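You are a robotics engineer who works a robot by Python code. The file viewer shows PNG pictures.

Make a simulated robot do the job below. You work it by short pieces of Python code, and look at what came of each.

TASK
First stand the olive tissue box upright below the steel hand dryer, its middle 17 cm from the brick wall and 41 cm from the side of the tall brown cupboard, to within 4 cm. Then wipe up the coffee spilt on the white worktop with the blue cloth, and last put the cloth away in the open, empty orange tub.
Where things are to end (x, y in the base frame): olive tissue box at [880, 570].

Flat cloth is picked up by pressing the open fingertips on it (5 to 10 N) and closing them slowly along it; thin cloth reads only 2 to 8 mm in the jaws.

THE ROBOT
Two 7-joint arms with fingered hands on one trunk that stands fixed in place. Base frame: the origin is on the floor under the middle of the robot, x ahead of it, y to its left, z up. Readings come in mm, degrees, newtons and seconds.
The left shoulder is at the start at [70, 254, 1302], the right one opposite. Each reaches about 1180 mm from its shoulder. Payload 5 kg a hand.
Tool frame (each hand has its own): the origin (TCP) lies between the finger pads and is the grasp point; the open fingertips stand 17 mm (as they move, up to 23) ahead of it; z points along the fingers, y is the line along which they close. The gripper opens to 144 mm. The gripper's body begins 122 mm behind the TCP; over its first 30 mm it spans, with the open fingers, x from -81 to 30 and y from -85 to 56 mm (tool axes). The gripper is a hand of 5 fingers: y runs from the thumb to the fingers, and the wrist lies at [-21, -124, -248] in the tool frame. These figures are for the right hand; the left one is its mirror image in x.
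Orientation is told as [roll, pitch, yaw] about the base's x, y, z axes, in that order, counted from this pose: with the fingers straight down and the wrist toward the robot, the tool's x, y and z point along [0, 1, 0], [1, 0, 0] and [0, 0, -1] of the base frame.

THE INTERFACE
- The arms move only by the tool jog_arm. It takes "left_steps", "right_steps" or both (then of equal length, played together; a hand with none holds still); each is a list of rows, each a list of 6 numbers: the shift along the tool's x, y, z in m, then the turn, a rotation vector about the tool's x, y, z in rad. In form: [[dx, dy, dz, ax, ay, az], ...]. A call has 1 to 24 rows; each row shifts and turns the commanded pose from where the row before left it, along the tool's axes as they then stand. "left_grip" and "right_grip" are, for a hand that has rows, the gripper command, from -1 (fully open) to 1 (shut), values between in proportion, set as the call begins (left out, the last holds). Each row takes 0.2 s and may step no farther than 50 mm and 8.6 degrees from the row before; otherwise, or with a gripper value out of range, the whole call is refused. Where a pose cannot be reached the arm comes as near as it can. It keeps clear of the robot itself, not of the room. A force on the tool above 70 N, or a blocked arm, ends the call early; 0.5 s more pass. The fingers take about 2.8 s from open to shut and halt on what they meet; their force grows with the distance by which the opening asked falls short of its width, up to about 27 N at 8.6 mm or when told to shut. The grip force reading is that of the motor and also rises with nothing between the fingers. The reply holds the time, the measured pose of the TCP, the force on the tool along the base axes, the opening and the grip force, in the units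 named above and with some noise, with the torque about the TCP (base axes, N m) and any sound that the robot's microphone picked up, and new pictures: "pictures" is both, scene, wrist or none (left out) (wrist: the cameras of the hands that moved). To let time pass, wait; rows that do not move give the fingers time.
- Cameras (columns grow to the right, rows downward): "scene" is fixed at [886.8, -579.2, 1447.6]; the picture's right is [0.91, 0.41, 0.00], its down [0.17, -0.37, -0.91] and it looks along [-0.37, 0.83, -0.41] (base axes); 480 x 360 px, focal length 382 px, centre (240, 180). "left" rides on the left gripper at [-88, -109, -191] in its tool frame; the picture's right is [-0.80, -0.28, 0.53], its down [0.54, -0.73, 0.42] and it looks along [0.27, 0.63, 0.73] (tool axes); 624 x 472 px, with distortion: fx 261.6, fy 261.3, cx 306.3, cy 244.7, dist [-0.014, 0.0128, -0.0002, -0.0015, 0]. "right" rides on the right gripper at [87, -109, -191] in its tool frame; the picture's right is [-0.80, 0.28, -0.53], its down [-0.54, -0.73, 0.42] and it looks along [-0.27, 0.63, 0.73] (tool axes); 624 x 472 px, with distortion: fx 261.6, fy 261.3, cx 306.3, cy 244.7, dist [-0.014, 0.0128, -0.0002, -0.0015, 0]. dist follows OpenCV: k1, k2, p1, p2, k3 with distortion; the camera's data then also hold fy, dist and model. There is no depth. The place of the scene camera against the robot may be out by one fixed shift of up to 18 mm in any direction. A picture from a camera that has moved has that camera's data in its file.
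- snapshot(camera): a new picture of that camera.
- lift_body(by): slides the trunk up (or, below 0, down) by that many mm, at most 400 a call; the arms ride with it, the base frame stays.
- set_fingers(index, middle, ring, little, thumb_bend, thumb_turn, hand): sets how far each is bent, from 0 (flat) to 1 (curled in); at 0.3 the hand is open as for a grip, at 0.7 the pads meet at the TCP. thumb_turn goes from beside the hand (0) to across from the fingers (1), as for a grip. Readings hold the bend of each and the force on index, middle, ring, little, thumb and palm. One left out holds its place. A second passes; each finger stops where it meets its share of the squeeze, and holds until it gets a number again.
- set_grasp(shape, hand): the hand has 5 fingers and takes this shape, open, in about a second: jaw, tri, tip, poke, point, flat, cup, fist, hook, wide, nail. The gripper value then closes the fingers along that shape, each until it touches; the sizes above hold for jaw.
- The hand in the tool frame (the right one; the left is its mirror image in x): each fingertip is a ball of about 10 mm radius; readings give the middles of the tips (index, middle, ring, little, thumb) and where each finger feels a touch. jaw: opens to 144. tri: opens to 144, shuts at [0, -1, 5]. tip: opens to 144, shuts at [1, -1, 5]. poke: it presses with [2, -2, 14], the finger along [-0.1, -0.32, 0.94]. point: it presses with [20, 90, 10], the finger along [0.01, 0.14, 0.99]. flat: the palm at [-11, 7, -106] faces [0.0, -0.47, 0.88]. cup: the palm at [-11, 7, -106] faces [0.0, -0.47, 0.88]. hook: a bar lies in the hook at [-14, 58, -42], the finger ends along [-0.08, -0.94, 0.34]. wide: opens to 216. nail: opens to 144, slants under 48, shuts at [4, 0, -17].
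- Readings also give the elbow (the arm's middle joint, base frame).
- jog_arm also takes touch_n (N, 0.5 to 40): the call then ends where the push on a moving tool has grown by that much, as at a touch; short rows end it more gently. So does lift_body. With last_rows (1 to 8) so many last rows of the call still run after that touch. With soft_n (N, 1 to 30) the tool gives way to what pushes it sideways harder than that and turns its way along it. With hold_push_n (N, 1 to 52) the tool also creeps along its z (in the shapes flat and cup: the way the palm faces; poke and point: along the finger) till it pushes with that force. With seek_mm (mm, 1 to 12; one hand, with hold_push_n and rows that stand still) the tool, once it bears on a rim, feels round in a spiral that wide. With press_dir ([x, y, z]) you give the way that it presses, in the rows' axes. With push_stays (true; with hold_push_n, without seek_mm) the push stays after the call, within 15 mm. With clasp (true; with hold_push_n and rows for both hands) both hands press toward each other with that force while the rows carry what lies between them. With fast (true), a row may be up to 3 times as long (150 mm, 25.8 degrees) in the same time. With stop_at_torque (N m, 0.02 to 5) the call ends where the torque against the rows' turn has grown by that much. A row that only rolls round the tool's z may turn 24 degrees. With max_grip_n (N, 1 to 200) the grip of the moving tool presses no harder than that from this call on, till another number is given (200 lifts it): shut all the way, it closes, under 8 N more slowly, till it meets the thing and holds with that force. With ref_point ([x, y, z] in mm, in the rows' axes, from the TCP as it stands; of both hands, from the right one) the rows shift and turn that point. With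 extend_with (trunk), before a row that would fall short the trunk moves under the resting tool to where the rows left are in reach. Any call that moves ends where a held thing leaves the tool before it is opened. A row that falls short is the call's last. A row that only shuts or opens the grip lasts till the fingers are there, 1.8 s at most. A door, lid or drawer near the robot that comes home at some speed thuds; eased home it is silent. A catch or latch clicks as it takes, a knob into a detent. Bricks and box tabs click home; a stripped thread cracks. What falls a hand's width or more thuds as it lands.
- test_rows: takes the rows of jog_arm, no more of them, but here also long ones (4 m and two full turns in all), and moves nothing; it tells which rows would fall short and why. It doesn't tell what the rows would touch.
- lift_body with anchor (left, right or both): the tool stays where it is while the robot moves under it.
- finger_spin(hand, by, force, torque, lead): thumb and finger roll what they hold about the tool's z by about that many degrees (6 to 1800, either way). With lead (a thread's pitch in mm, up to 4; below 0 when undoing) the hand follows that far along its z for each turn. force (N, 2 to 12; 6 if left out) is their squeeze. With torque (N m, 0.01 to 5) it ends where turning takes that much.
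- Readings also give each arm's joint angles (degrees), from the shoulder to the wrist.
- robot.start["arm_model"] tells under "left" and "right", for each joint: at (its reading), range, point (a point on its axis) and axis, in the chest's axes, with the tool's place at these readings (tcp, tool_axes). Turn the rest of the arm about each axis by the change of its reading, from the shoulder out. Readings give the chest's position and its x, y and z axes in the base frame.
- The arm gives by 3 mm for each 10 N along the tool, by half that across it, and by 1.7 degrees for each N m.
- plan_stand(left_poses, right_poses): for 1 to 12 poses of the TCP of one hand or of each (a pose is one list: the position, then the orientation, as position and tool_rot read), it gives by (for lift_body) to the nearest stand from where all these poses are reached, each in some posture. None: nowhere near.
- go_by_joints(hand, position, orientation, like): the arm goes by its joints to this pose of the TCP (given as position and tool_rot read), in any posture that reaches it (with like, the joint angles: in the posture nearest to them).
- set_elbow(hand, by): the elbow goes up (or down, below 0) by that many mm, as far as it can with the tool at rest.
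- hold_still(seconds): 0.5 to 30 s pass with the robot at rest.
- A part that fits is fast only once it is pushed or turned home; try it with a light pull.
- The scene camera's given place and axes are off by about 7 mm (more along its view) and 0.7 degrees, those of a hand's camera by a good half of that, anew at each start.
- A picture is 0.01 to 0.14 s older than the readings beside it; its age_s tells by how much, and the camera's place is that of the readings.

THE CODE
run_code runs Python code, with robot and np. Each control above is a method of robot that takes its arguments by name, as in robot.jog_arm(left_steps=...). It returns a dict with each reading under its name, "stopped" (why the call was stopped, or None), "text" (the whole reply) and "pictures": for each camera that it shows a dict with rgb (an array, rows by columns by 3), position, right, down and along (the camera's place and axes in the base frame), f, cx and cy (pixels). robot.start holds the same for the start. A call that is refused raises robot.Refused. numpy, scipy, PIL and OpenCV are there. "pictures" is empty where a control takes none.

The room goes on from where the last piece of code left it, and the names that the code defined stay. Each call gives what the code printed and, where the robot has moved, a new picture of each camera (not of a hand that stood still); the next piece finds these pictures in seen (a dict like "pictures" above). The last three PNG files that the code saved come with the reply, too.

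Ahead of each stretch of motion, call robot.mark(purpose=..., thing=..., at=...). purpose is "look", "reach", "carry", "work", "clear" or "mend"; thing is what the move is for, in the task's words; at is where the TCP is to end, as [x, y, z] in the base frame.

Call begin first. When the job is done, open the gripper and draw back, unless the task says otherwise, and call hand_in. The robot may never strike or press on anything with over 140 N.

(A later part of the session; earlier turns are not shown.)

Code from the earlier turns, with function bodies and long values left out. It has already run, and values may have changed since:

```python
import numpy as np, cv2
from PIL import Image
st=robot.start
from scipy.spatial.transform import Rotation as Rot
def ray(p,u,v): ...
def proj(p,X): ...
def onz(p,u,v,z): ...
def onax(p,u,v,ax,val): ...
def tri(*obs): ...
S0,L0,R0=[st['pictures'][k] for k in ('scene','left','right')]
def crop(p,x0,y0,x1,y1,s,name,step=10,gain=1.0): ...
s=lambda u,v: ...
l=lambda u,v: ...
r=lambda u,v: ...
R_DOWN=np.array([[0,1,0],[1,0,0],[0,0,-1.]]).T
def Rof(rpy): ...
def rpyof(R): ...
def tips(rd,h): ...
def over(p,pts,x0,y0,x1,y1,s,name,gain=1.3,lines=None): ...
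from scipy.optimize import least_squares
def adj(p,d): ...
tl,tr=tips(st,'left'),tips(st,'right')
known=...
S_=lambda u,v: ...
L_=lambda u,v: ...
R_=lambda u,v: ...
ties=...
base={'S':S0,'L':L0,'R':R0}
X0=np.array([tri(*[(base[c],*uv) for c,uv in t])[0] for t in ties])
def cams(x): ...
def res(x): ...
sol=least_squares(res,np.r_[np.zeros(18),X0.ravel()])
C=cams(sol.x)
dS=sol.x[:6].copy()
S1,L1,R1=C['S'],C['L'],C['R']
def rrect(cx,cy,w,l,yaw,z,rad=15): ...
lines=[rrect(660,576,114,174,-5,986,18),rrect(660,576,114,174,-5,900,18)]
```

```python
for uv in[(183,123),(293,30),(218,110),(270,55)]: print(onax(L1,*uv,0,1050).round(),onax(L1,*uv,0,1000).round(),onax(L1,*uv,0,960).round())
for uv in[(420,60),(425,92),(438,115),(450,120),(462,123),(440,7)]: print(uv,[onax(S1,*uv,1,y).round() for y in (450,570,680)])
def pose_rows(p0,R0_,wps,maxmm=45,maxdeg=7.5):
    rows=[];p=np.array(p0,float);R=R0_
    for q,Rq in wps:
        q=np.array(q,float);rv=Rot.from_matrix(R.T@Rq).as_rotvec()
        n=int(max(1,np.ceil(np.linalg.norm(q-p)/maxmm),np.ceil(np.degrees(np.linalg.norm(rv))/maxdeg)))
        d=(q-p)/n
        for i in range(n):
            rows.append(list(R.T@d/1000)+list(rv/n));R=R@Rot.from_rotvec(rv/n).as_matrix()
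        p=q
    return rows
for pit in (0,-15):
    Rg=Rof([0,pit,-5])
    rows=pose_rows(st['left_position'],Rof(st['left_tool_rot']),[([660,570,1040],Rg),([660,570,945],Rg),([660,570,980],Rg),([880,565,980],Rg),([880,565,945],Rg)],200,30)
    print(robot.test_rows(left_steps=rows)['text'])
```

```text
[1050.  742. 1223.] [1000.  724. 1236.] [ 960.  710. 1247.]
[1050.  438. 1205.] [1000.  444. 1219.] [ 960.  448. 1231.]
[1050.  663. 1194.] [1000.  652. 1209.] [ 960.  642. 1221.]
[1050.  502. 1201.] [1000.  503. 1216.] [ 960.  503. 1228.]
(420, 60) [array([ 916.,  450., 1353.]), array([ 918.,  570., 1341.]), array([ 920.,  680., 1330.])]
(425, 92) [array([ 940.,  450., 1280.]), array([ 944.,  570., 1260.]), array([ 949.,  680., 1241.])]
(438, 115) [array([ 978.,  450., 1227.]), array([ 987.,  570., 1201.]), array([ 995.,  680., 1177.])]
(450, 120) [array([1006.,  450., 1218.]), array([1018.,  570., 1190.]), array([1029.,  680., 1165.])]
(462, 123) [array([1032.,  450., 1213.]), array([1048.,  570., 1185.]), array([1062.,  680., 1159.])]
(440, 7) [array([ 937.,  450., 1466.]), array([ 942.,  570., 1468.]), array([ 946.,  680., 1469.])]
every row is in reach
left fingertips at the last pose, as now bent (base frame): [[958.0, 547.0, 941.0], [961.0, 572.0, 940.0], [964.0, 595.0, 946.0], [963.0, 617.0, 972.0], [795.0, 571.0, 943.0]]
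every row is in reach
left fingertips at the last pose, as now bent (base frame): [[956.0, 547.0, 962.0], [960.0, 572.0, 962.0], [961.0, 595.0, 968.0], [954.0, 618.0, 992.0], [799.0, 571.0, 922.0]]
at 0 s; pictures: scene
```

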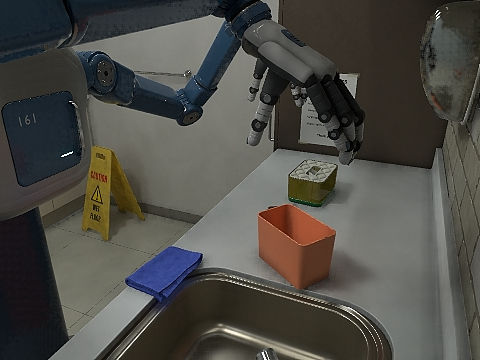

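```python
from scipy.interpolate import PchipInterpolator
from scipy.spatial.transform import Slerp
last=dict(st)
def upd(rd):
    global last
    last={**last,**{k:v for k,v in rd.items() if k!='pictures'}}
    return rd
def cur(h): return np.array(last[h+'_position'],float),Rof(last[h+'_tool_rot'])
def path(h,wps,v=35,w=6.,n=None,ease=True,start=None):
    p0,R0_=start or cur(h)
    P=np.array([p0]+[q for q,_ in wps],float);Rs=Rot.from_matrix([R0_]+[Rof(o) for _,o in wps])
    seg=[max(np.linalg.norm(P[i+1]-P[i])/v,np.degrees((Rs[i].inv()*Rs[i+1]).magnitude())/w,1e-3) for i in range(len(P)-1)]
    T=np.r_[0,np.cumsum(seg)]
    if n is None: n=int(np.ceil(T[-1]))+(2 if ease else 0)
    wt=np.ones(n)
    if ease and n>=4: wt[0]=wt[-1]=.35;wt[1]=wt[-2]=.75
    t=np.clip(np.cumsum(wt)/wt.sum()*T[-1],0,T[-1])
    Q=PchipInterpolator(T,P)(t) if len(P)>2 else P[0]+np.outer(t/T[-1],P[1]-P[0])
    RR=Slerp(T,Rs)(t).as_matrix()
    rows=[];p=p0;R=R0_
    for q,Rq in zip(Q,RR):
        rows.append([float(a) for a in np.r_[R.T@(q-p)/1000,Rot.from_matrix(R.T@Rq).as_rotvec()]]);p,R=q,Rq
    return rows
def show(rd,h):
    print('t',rd['time'],'stopped',rd['stopped'])
    for k in('position','tool_rot','force','torque','width','grasp_force','finger forces','joint angles','elbow'):
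        print('  ',h,k,rd.get(h+'_'+k))
    for ln in rd['text'].split('\n'):
        if not ln.startswith(('left_','right_','time','chest','trunk travel')): print('  #',ln)
def go(h,wps,grip=None,v=35,w=6.,n=None,ease=True,quiet=False,**kw):
    rows=path(h,wps,v,w,n,ease)
    a={h+'_steps':rows}
    if grip is not None:a[h+'_grip']=grip
    rd=upd(robot.jog_arm(**a,**kw))
    if not quiet: show(rd,h)
    return rd
robot.mark(purpose='reach',thing='olive tissue box',at=[660,576,955])
rd=go('left',[([635,580,1090],[0,0,-4]),([660,576,1030],[0,0,-5])],grip=-1,pictures='both')
L2=rd['pictures']['left'];S2=adj(rd['pictures']['scene'],dS)
over(L2,tips(rd,'left'),150,80,560,472,3,'a.png',lines=[rrect(660,576,114,174,-5,986,18),rrect(660,576,114,174,-5,900,18)])
over(S2,tips(rd,'left'),250,110,370,220,8,'b.png',lines=[rrect(660,576,114,174,-5,986,18),rrect(660,576,114,174,-5,900,18)])
```

```text
t 3.0 stopped None
   left position [658.7, 574.6, 1030.3]
   left tool_rot [0.1, 0.3, -5.0]
   left force [0.0, -0.2, 0.1]
   left torque [-0.02, 0.01, -0.02]
   left width 143.9
   left grasp_force 0.1
   left finger forces [0.1, 0.1, 0.0, 0.1, 0.1, 0.0]
   left joint angles [9.5, 67.7, 5.8, 109.2, 65.7, -75.2, 11.1]
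   left elbow [132.9, 685.9, 1134.1]
  # left joints allow a turn about the tool's z of: [180.0, -150.0]
at 3 s; pictures: scene, left, a.png, b.png
```

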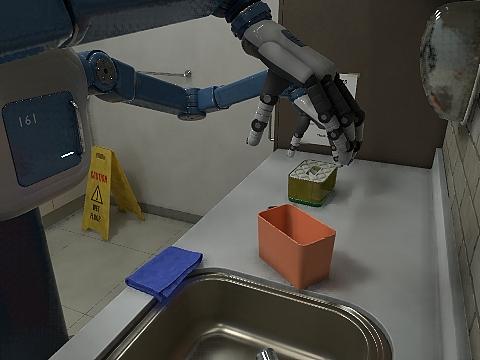

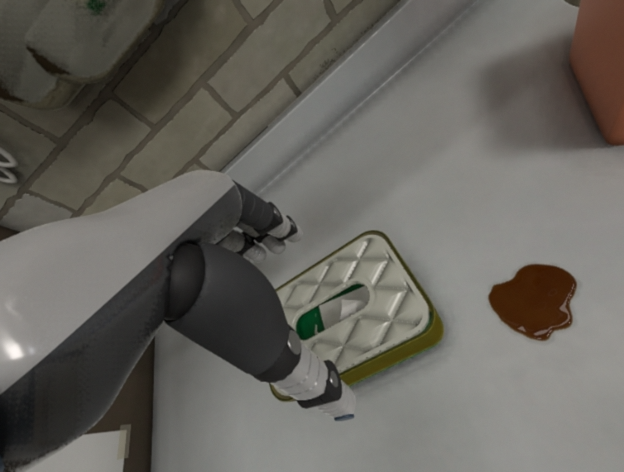

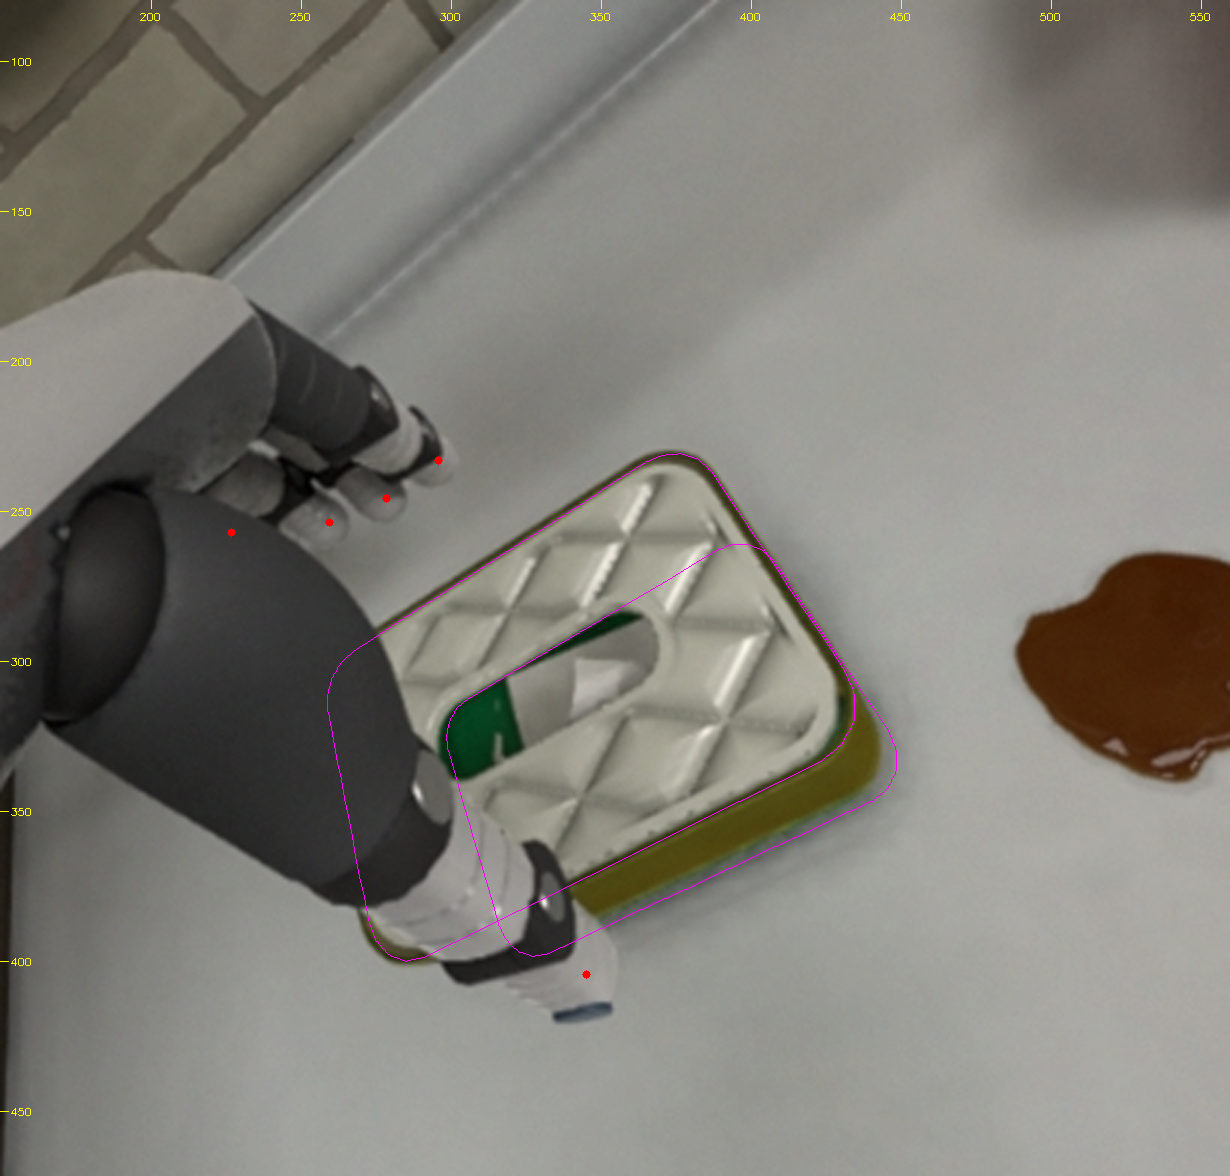

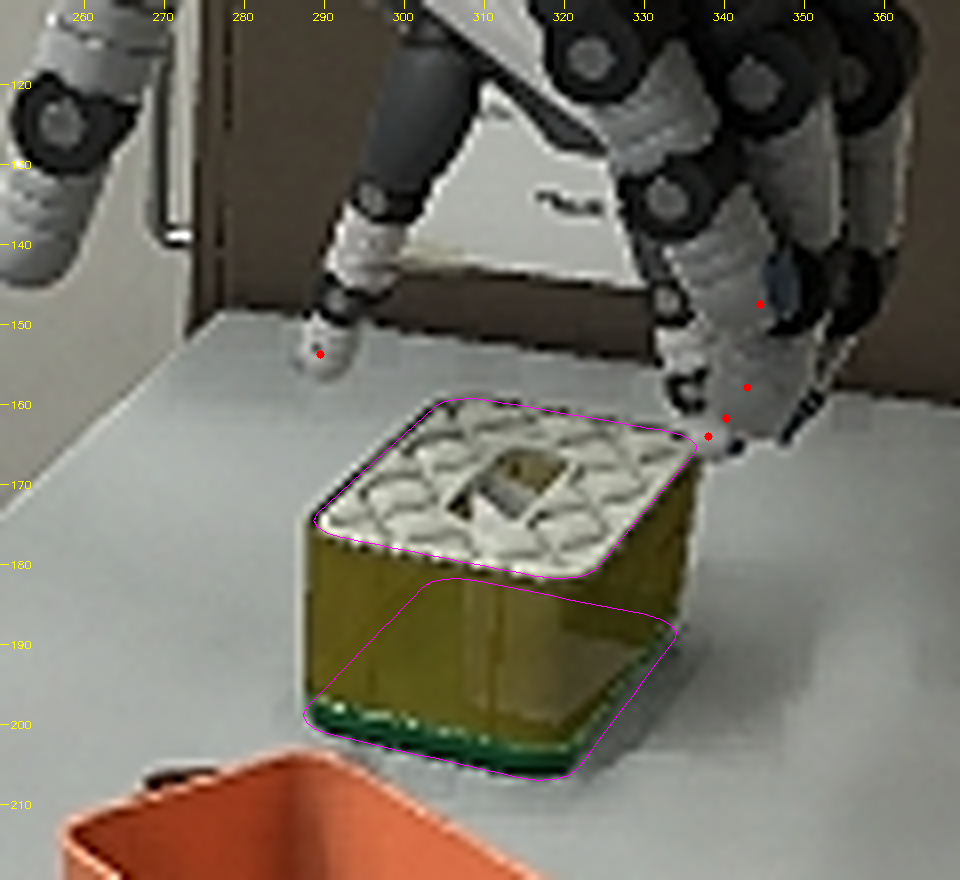

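```python
robot.mark(purpose='reach',thing='olive tissue box',at=[658,574,966])
rd=go('left',[([658,574,966],[0,0,-5])],v=20)
if rd['stopped'] is None and np.linalg.norm(rd['left_force'])<3:
    rd=upd(robot.jog_arm(left_steps=[[0]*6]*3,left_grip=1,max_grip_n=18,pictures='both'));show(rd,'left');print(rd['left_fingertips'])
    crop(rd['pictures']['scene'],250,110,370,220,8,'b.png',gain=1.3)
```

```text
t 4.4 stopped None
   left position [657.6, 573.9, 966.6]
   left tool_rot [-0.2, -0.2, -5.0]
   left force [0.9, 0.0, 1.5]
   left torque [0.05, -0.01, 0.02]
   left width 143.9
   left grasp_force 0.0
   left finger forces [0.3, 0.1, 0.0, 0.0, 0.0, 0.0]
   left joint angles [3.5, 64.0, 6.7, 108.6, 61.7, -70.2, 9.5]
   left elbow [114.5, 677.9, 1101.6]
  # left joints allow a turn about the tool's z of: [180.0, -150.0]
t 6.1 stopped None
   left position [657.1, 573.9, 966.4]
   left tool_rot [-0.1, -0.3, -5.0]
   left force [0.6, -1.0, 0.1]
   left torque [-0.02, -0.02, 0.02]
   left width 118.1
   left grasp_force 18.0
   left finger forces [17.7, 2.8, 0.1, 0.0, 19.7, 0.0]
   left joint angles [3.2, 64.0, 6.9, 108.6, 61.6, -70.1, 9.5]
   left elbow [117.6, 673.5, 1102.7]
  # left joints allow a turn about the tool's z of: [180.0, -150.0]
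[[-9.1, 77.2, 6.2], [14.7, 66.3, 5.6], [38.9, 67.4, 0.7], [61.5, 70.8, -20.8], [0.0, -69.2, 4.3]]
at 6 s; pictures: scene, left, b.png
```

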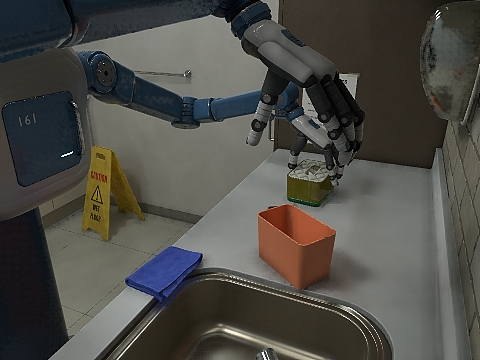

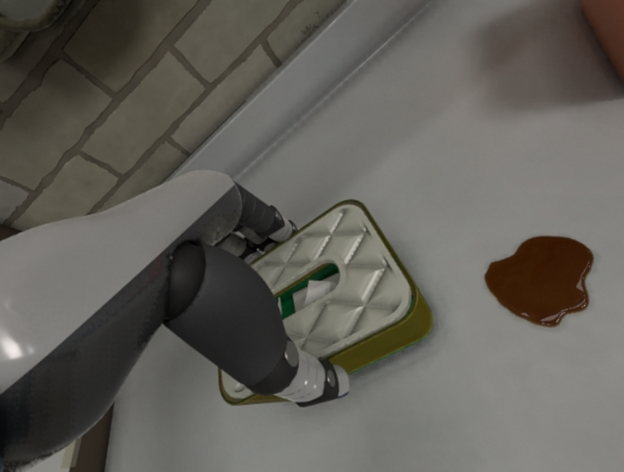

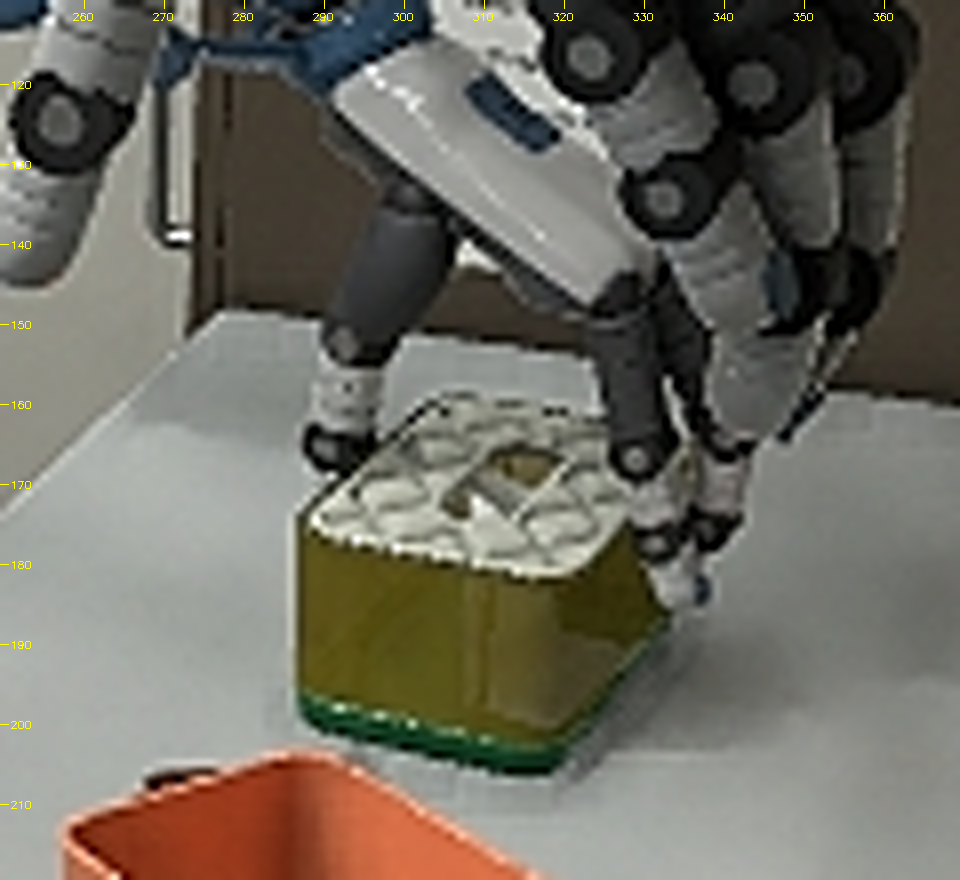

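```python
print(rd['text'])
```

```text
time: 6.1
left_position: [657.1, 573.9, 966.4]
left_tool_rot: [-0.1, -0.3, -5.0]
left_force: [0.6, -1.0, 0.1]
left_mean force: [0.0, -0.19, 0.31]
left_torque: [-0.02, -0.02, 0.02]
left_width: 118.1
left_grasp_force: 18.0
left_shape: jaw
left_bend: [0.32, 0.39, 0.39, 0.38, 0.39, 0.99]
left_finger forces: [17.7, 2.8, 0.1, 0.0, 19.7, 0.0]
left_fingertips: [[-9.1, 77.2, 6.2], [14.7, 66.3, 5.6], [38.9, 67.4, 0.7], [61.5, 70.8, -20.8], [0.0, -69.2, 4.3]]
left_touch: [[-10.2, 58.4, -21.4], [16.5, 57.5, 4.9], -, -, [0.3, -61.5, -0.1]]
left_joint angles: [3.2, 64.0, 6.9, 108.6, 61.6, -70.1, 9.5]
left_elbow: [117.6, 673.5, 1102.7]
right_position: [745.6, 28.0, 1251.1]
right_tool_rot: [-0.1, 0.0, 0.0]
right_force: [-0.4, 0.1, 0.1]
right_mean force: [-0.07, -0.05, -0.09]
right_torque: [0.06, 0.02, 0.0]
right_width: 143.8
right_grasp_force: 0.0
right_shape: jaw
right_bend: [0.3, 0.3, 0.3, 0.3, 0.3, 0.97]
right_finger forces: [0.0, 0.0, 0.0, 0.1, 0.1, 0.0]
right_fingertips: [[9.3, 81.6, 5.4], [-16.3, 82.2, 5.8], [-38.6, 82.8, 0.2], [-61.0, 80.5, -26.0], [0.4, -83.1, 2.7]]
right_joint angles: [107.1, 23.3, -86.2, 99.6, -108.9, 88.9, -104.1]
right_elbow: [491.4, -406.4, 1433.8]
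left joints allow a turn about the tool's z of: [180.0, -150.0]
trunk travel left (down, up): [-400.0, 540.0]
chest position: [6.1, 2.5, 1301.6]
chest axes: [[1.0, 0.0, -0.005], [0.0, 1.0, -0.0023], [0.005, 0.0023, 1.0]]
at 6 s; pictures: none, as the robot has not moved
```

```python
robot.mark(purpose='carry',thing='olive tissue box',at=[881,568,966])
rd=go('left',[([659,574,982],[0,0,-5]),([672,574,996],[0,0,-5])],v=12,pictures='both')
print(rd['left_touch'],rd['left_fingertips'])
p=np.array(rd['left_position']);o=p-np.array([657.1,573.9,966.4])
ln=[rrect(658+o[0],576+o[1],118,176,-5,986+o[2],18),rrect(658+o[0],576+o[1],114,174,-5,900+o[2],18)]
over(adj(rd['pictures']['scene'],dS),None,250,110,370,220,8,'b.png',lines=ln)
over(rd['pictures']['left'],None,150,150,500,450,3,'a.png',lines=ln)
```

```text
t 7.5 stopped None
   left position [672.1, 573.7, 996.7]
   left tool_rot [0.2, 0.2, -5.1]
   left force [-0.7, -0.7, -1.6]
   left torque [0.01, 0.03, 0.02]
   left width 118.1
   left grasp_force 17.7
   left finger forces [16.4, 3.1, 0.0, 0.1, 19.6, 0.1]
   left joint angles [10.1, 65.1, 3.0, 107.3, 62.8, -73.1, 9.9]
   left elbow [141.1, 679.6, 1115.8]
  # left joints allow a turn about the tool's z of: [180.0, -150.0]
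[[-9.7, 58.3, -20.7], [15.7, 56.8, 4.7], None, None, [-0.2, -60.6, 0.3]] [[-7.9, 76.3, 5.8], [15.5, 65.8, 6.2], [39.1, 67.3, -1.0], [61.5, 70.8, -20.8], [0.0, -69.2, 4.3]]
at 8 s; pictures: scene, left, b.png, a.png
```

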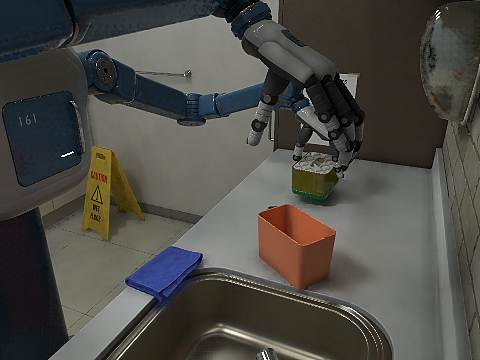

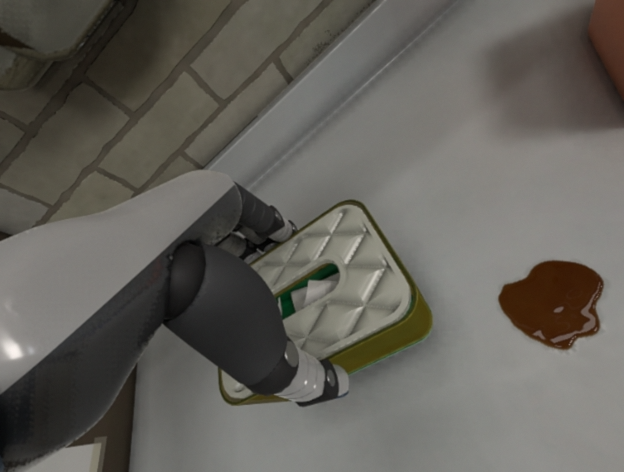

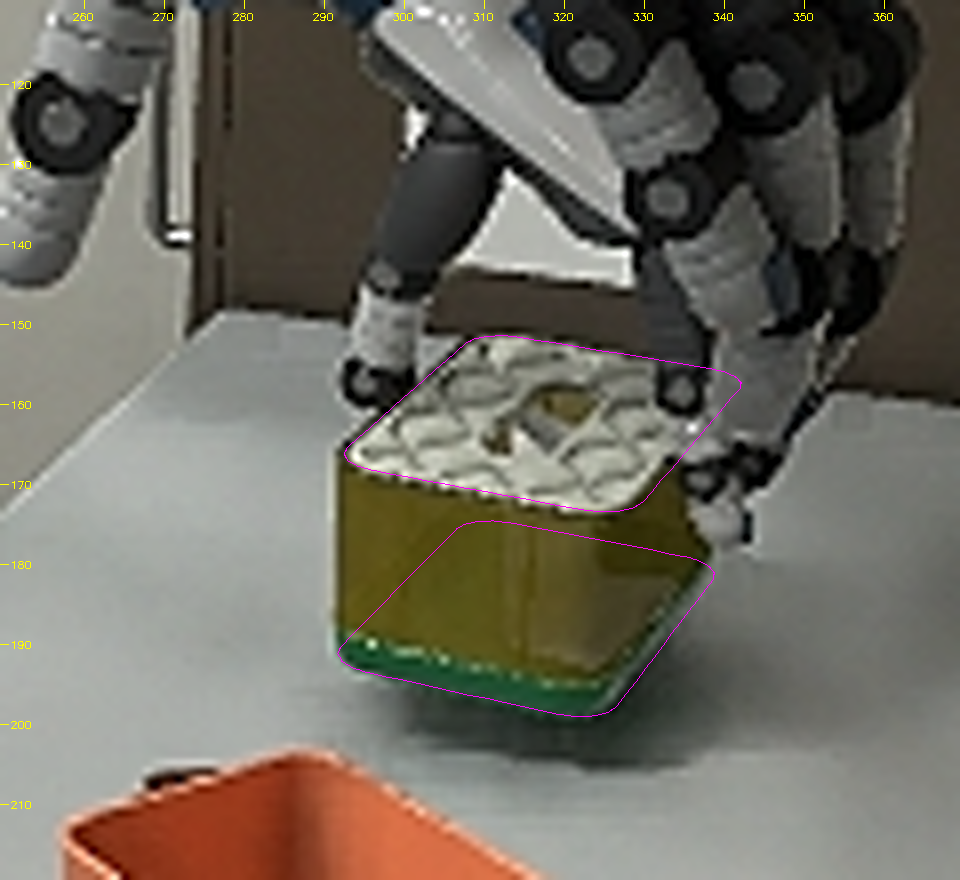

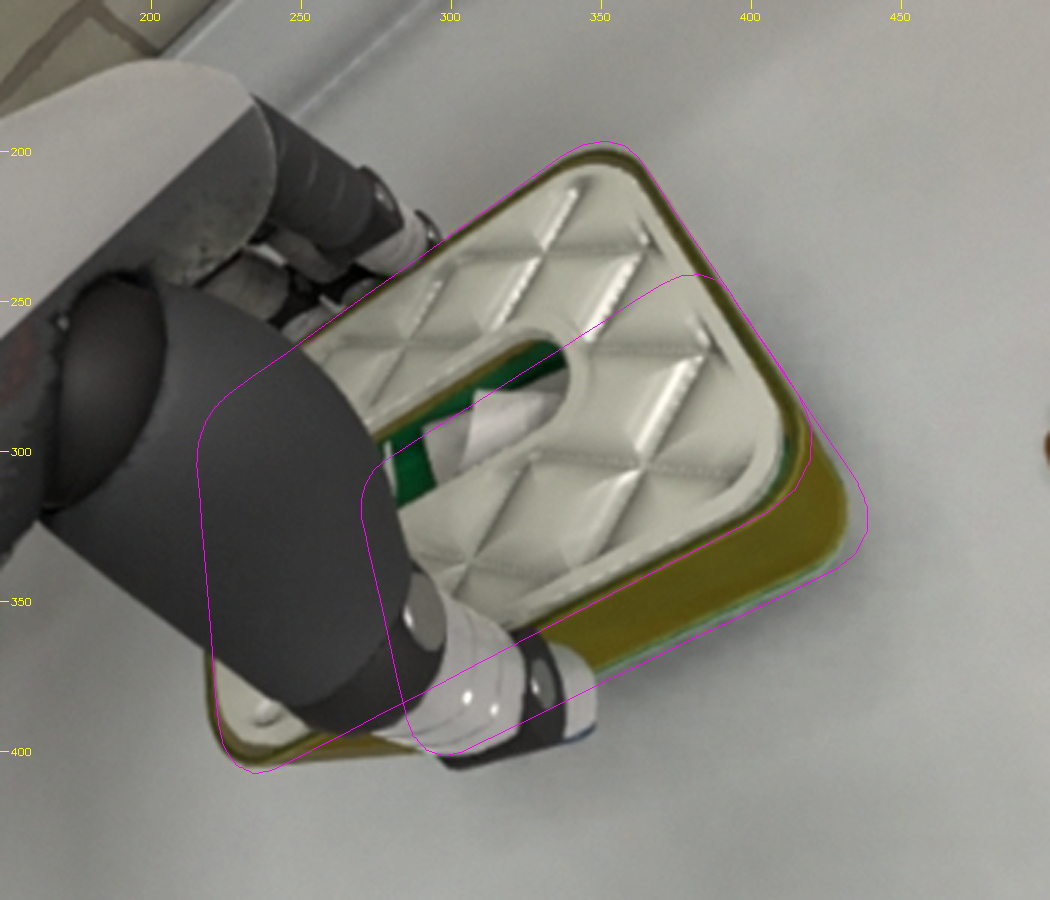

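```python
robot.mark(purpose='carry',thing='olive tissue box',at=[880,568,966])
rd=go('left',[([850,569,998],[0,0,-1]),([880,568,976],[0,0,0])],v=30)
if rd['stopped'] is None:
    rd=go('left',[([880,568,960],[0,0,0])],n=5,ease=False,touch_n=4,pictures='both')
    print(rd['left_touch'])
    ln=[rrect(880,570,116,175,0,986,18),rrect(880,570,112,170,0,900,18)]
    over(adj(rd['pictures']['scene'],dS),None,320,120,440,240,8,'b.png',lines=ln)
    over(rd['pictures']['left'],None,150,150,500,450,3,'a.png',lines=ln)
```

```text
t 10.0 stopped None
   left position [881.0, 568.3, 974.5]
   left tool_rot [-0.4, 0.2, -0.1]
   left force [0.1, -0.5, -2.4]
   left torque [0.01, 0.02, 0.01]
   left width 118.8
   left grasp_force 18.4
   left finger forces [16.3, 3.8, 0.1, 0.0, 20.5, 0.0]
   left joint angles [46.6, 45.5, -20.1, 74.1, 48.4, -74.1, 2.3]
   left elbow [338.3, 579.7, 1094.3]
  # left joints allow a turn about the tool's z of: [60.0, -130.0]
t 11.8 stopped stopped in row 5 (left hand): the force on the tool changed by as much as was asked; the commanded pose now lies on the row's line, as far along as the tool got
   left position [879.3, 567.1, 964.7]
   left tool_rot [0.0, 0.0, 0.1]
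   left force [-0.6, 0.8, 0.4]
   left torque [0.0, 0.11, -0.03]
   left width 119.1
   left grasp_force 18.2
   left finger forces [11.2, 4.9, 0.8, 0.0, 17.4, 0.1]
   left joint angles [45.7, 45.4, -20.1, 74.4, 48.0, -73.2, 2.4]
   left elbow [336.5, 578.0, 1095.7]
  # left joints allow a turn about the tool's z of: [70.0, -130.0]
  # stopped in row 5 (left hand): the force on the tool changed by as much as was asked; the commanded pose now lies on the row's line, as far along as the tool got
[[-10.2, 60.2, -20.8], [16.4, 58.8, 5.3], [39.0, 59.0, 0.0], None, [-0.7, -58.4, 0.5]]
at 12 s; pictures: scene, left, b.png, a.png
```

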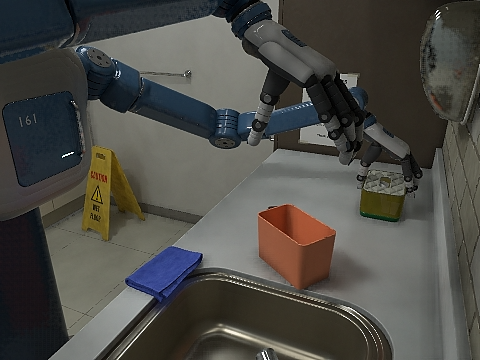

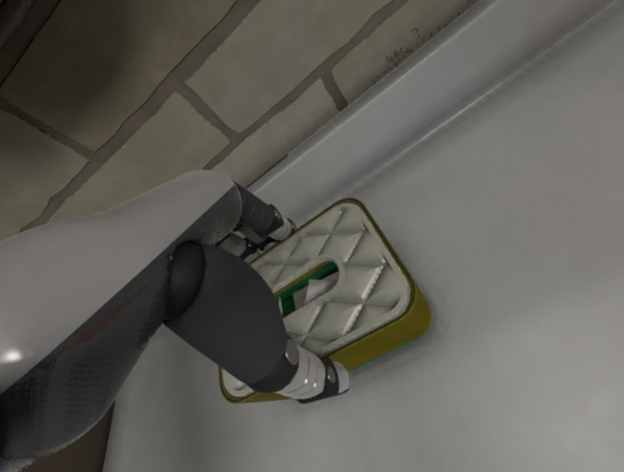

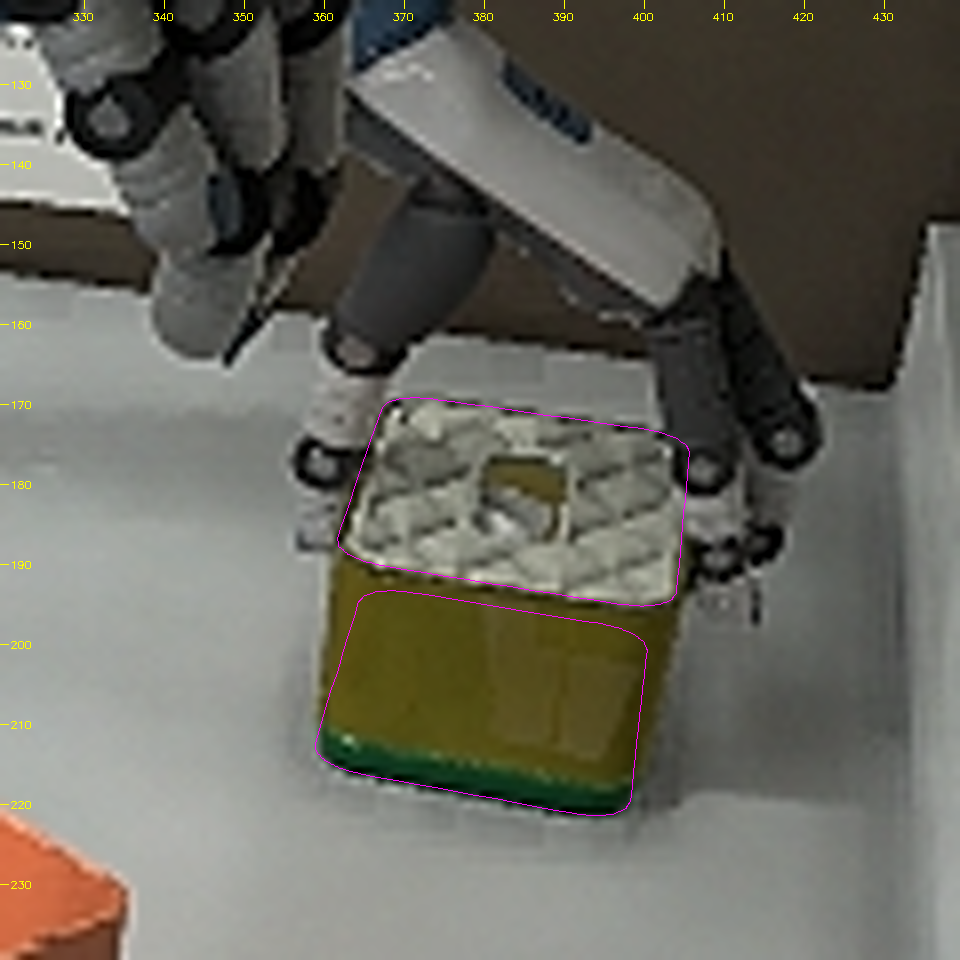

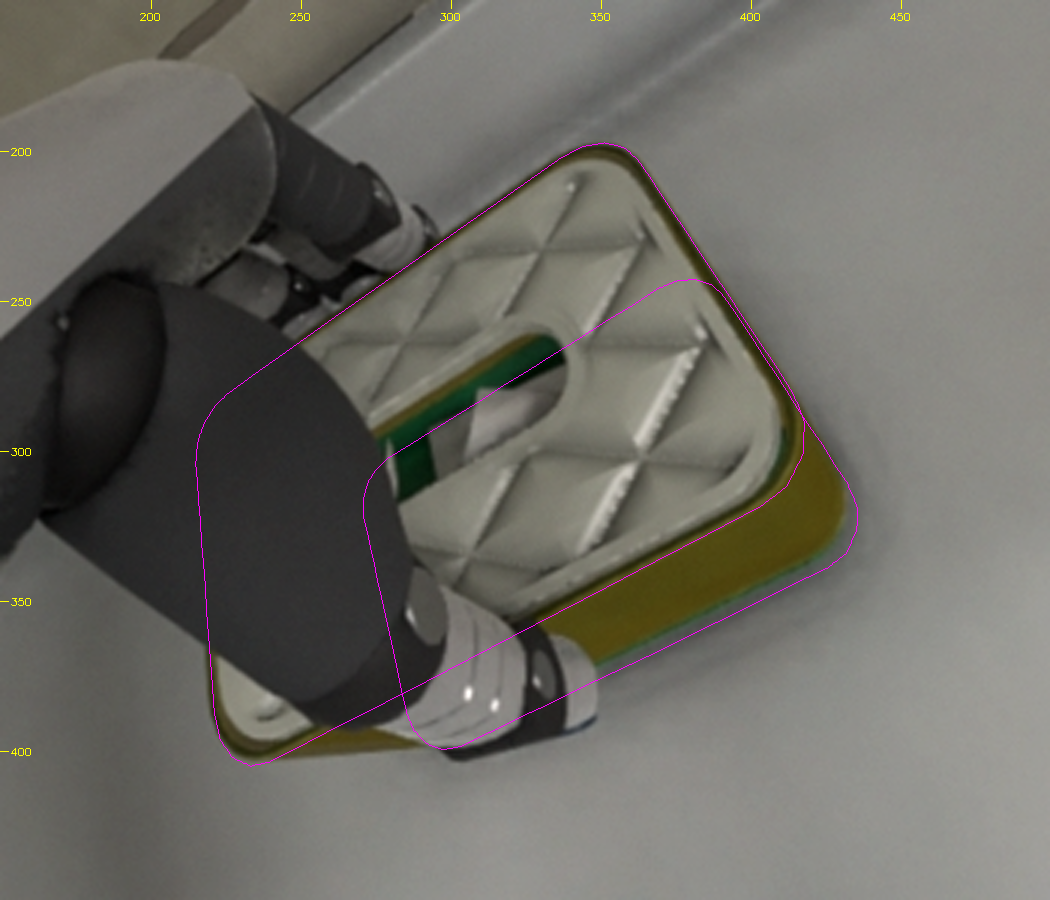

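```python
def handcam(h,p,rpy):
    q=dict(st['pictures'][h]);R0h=Rof(st[h+'_tool_rot']);M=Rof(rpy)@R0h.T
    q['position']=np.array(p)+M@(q['position']-np.array(st[h+'_position']))
    for k in('right','down','along'):q[k]=M@q[k]
    return q
for p,o in [([560,720,1150],[0,0,-25]),([600,720,1120],[0,0,-30]),([600,700,1150],[0,0,-20]),([620,700,1120],[0,0,-35])]:
    print(p,o,proj(handcam('left',p,o),[[592,412,900],[880,570,986],[710,171,1015]]).round())
    print(robot.test_rows(left_steps=path('left',[([878,567,1025],[0,0,0]),([780,590,1060],[0,0,-5]),(p,o)]))['text'].split('\n')[0])
for z in(720,740,760): 
    X=onz(R1,243,420,z);print(X.round(),proj(S1,X).round())
print([onz(S1,265,352,z).round() for z in (750,900,1000,1100,1150)])
print(proj(R1,[onz(S1,265,352,z) for z in (750,900,1000,1100,1150)]).round())
for yaw in(60,75,90):
    wps=[([470,20,1050],[0,0,yaw]),([440,25,915],[0,0,yaw]),([440,25,1080],[0,0,yaw]),([590,410,1050],[0,0,yaw]),([590,410,920],[0,0,yaw]),([590,410,1150],[0,0,yaw]),([710,171,1150],[0,0,55])]
    rows=pose_rows(*cur('right'),[(p,Rof(o)) for p,o in wps],400,100)
    print(yaw,robot.test_rows(right_steps=rows)['text'])
crop(S0,200,300,330,360,8,'a.png',gain=1.5)
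```

```text
[560, 720, 1150] [0, 0, -25] [[482. 182.]
 [300. 181.]
 [490.  11.]]
every row is in reach
[600, 720, 1120] [0, 0, -30] [[489. 174.]
 [293. 186.]
 [480.  -3.]]
every row is in reach
[600, 700, 1150] [0, 0, -20] [[518. 205.]
 [316. 186.]
 [550.   5.]]
every row is in reach
[620, 700, 1120] [0, 0, -35] [[480. 182.]
 [284. 204.]
 [455.  16.]]
every row is in reach
[ 681. -156.  720.] [[223. 433.]]
[ 680. -149.  740.] [[224. 422.]]
[ 679. -141.  760.] [[225. 411.]]
[array([698.,  29., 750.]), array([ 741., -101.,  900.]), array([ 770., -187., 1000.]), array([ 799., -273., 1100.]), array([ 813., -316., 1150.])]
[[177. 382.]
 [264. 382.]
 [331. 381.]
 [407. 381.]
 [450. 381.]]
60 every row is in reach
right fingertips at the last pose, as now bent (base frame): [[749.0, 241.0, 1146.0], [770.0, 227.0, 1145.0], [789.0, 215.0, 1151.0], [805.0, 200.0, 1177.0], [662.0, 101.0, 1148.0]]
75 every row is in reach
right fingertips at the last pose, as now bent (base frame): [[749.0, 241.0, 1146.0], [770.0, 227.0, 1145.0], [789.0, 215.0, 1151.0], [805.0, 200.0, 1177.0], [662.0, 101.0, 1148.0]]
90 right hand would fall short: row 1, 2, 3, 4, 5, 6, 7, 8 (row 1: joint 7 at its end (1 is at the shoulder); short by 30.0 mm and 8.0 degrees; another posture of the arm reaches the last pose; with extend_with the robot looks for a place from which the rows are in reach)
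right fingertips at the last pose, as now bent (base frame): [[749.0, 241.0, 1146.0], [770.0, 227.0, 1145.0], [789.0, 215.0, 1151.0], [805.0, 200.0, 1177.0], [662.0, 101.0, 1148.0]]
at 12 s; pictures: scene, a.png
```

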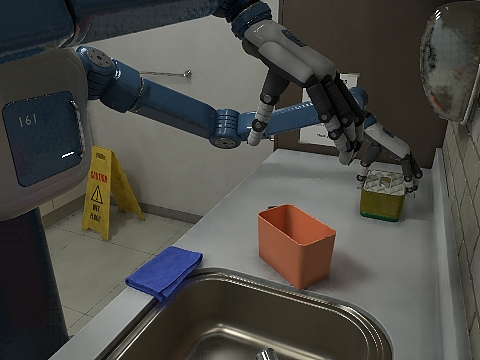

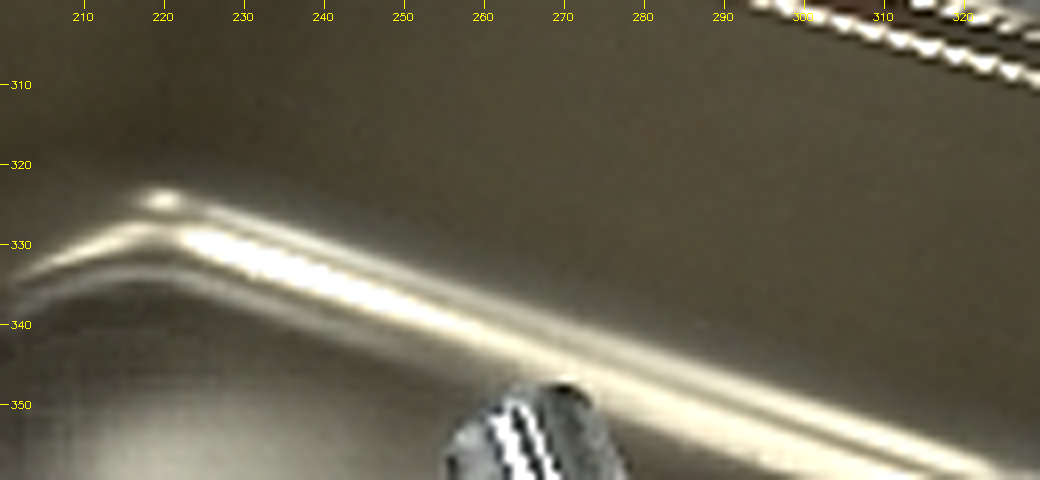

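```python
robot.mark(purpose='clear',thing='olive tissue box',at=[600,720,1120])
rd=upd(robot.jog_arm(left_steps=[[0]*6],left_grip=-1));show(rd,'left')
if rd['left_width']>138:
    rd=go('left',[([878,567,1000],[0,0,0]),([862,570,1035],[0,0,0]),([770,605,1070],[0,0,-8]),([600,720,1120],[0,0,-30])],v=32,pictures='both')
    L3=rd['pictures']['left']
    over(adj(rd['pictures']['scene'],dS),None,320,120,440,240,8,'b.png',lines=ln)
    over(L3,None,200,80,624,330,3,'a.png',lines=ln)
```

```text
t 13.6 stopped None
   left position [880.0, 568.5, 966.6]
   left tool_rot [0.0, -0.2, 0.1]
   left force [-0.7, -0.4, 0.7]
   left torque [0.01, -0.01, 0.01]
   left width 137.2
   left grasp_force 0.0
   left finger forces [0.0, 0.0, 0.0, 0.0, 0.7, 0.0]
   left joint angles [45.5, 45.4, -20.0, 74.6, 47.9, -73.0, 2.5]
   left elbow [333.2, 580.3, 1092.1]
  # left joints allow a turn about the tool's z of: [70.0, -130.0]
at 14 s; pictures: scene, left
```

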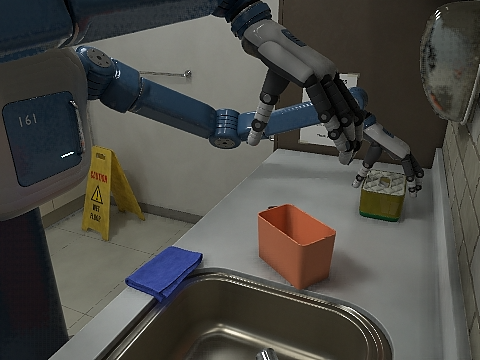

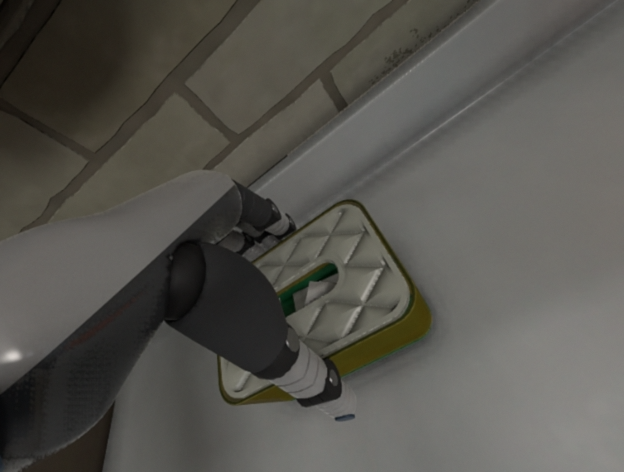

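```python
robot.mark(purpose='clear',thing='olive tissue box',at=[600,720,1120])
rd=go('left',[([878,568,1000],[0,0,0]),([864,570,1035],[0,0,0]),([770,605,1072],[0,0,-8]),([600,720,1120],[0,0,-30])],v=30,pictures='both')
L3=rd['pictures']['left']
over(adj(rd['pictures']['scene'],dS),None,320,120,440,240,8,'b.png',lines=ln)
over(L3,None,200,80,624,330,3,'a.png',lines=ln)
```

```text
t 17.8 stopped None
   left position [599.1, 719.8, 1122.9]
   left tool_rot [0.4, 0.0, -30.1]
   left force [-0.4, 0.5, 0.8]
   left torque [-0.04, 0.03, 0.0]
   left width 141.2
   left grasp_force 0.0
   left finger forces [0.1, 0.0, 0.1, 0.0, 0.1, 0.0]
   left joint angles [10.7, 70.1, 22.5, 88.9, 88.7, -90.6, -33.8]
   left elbow [130.0, 697.4, 1163.7]
  # left joints allow a turn about the tool's z of: [60.0, -110.0]
at 18 s; pictures: scene, left, b.png, a.png
```

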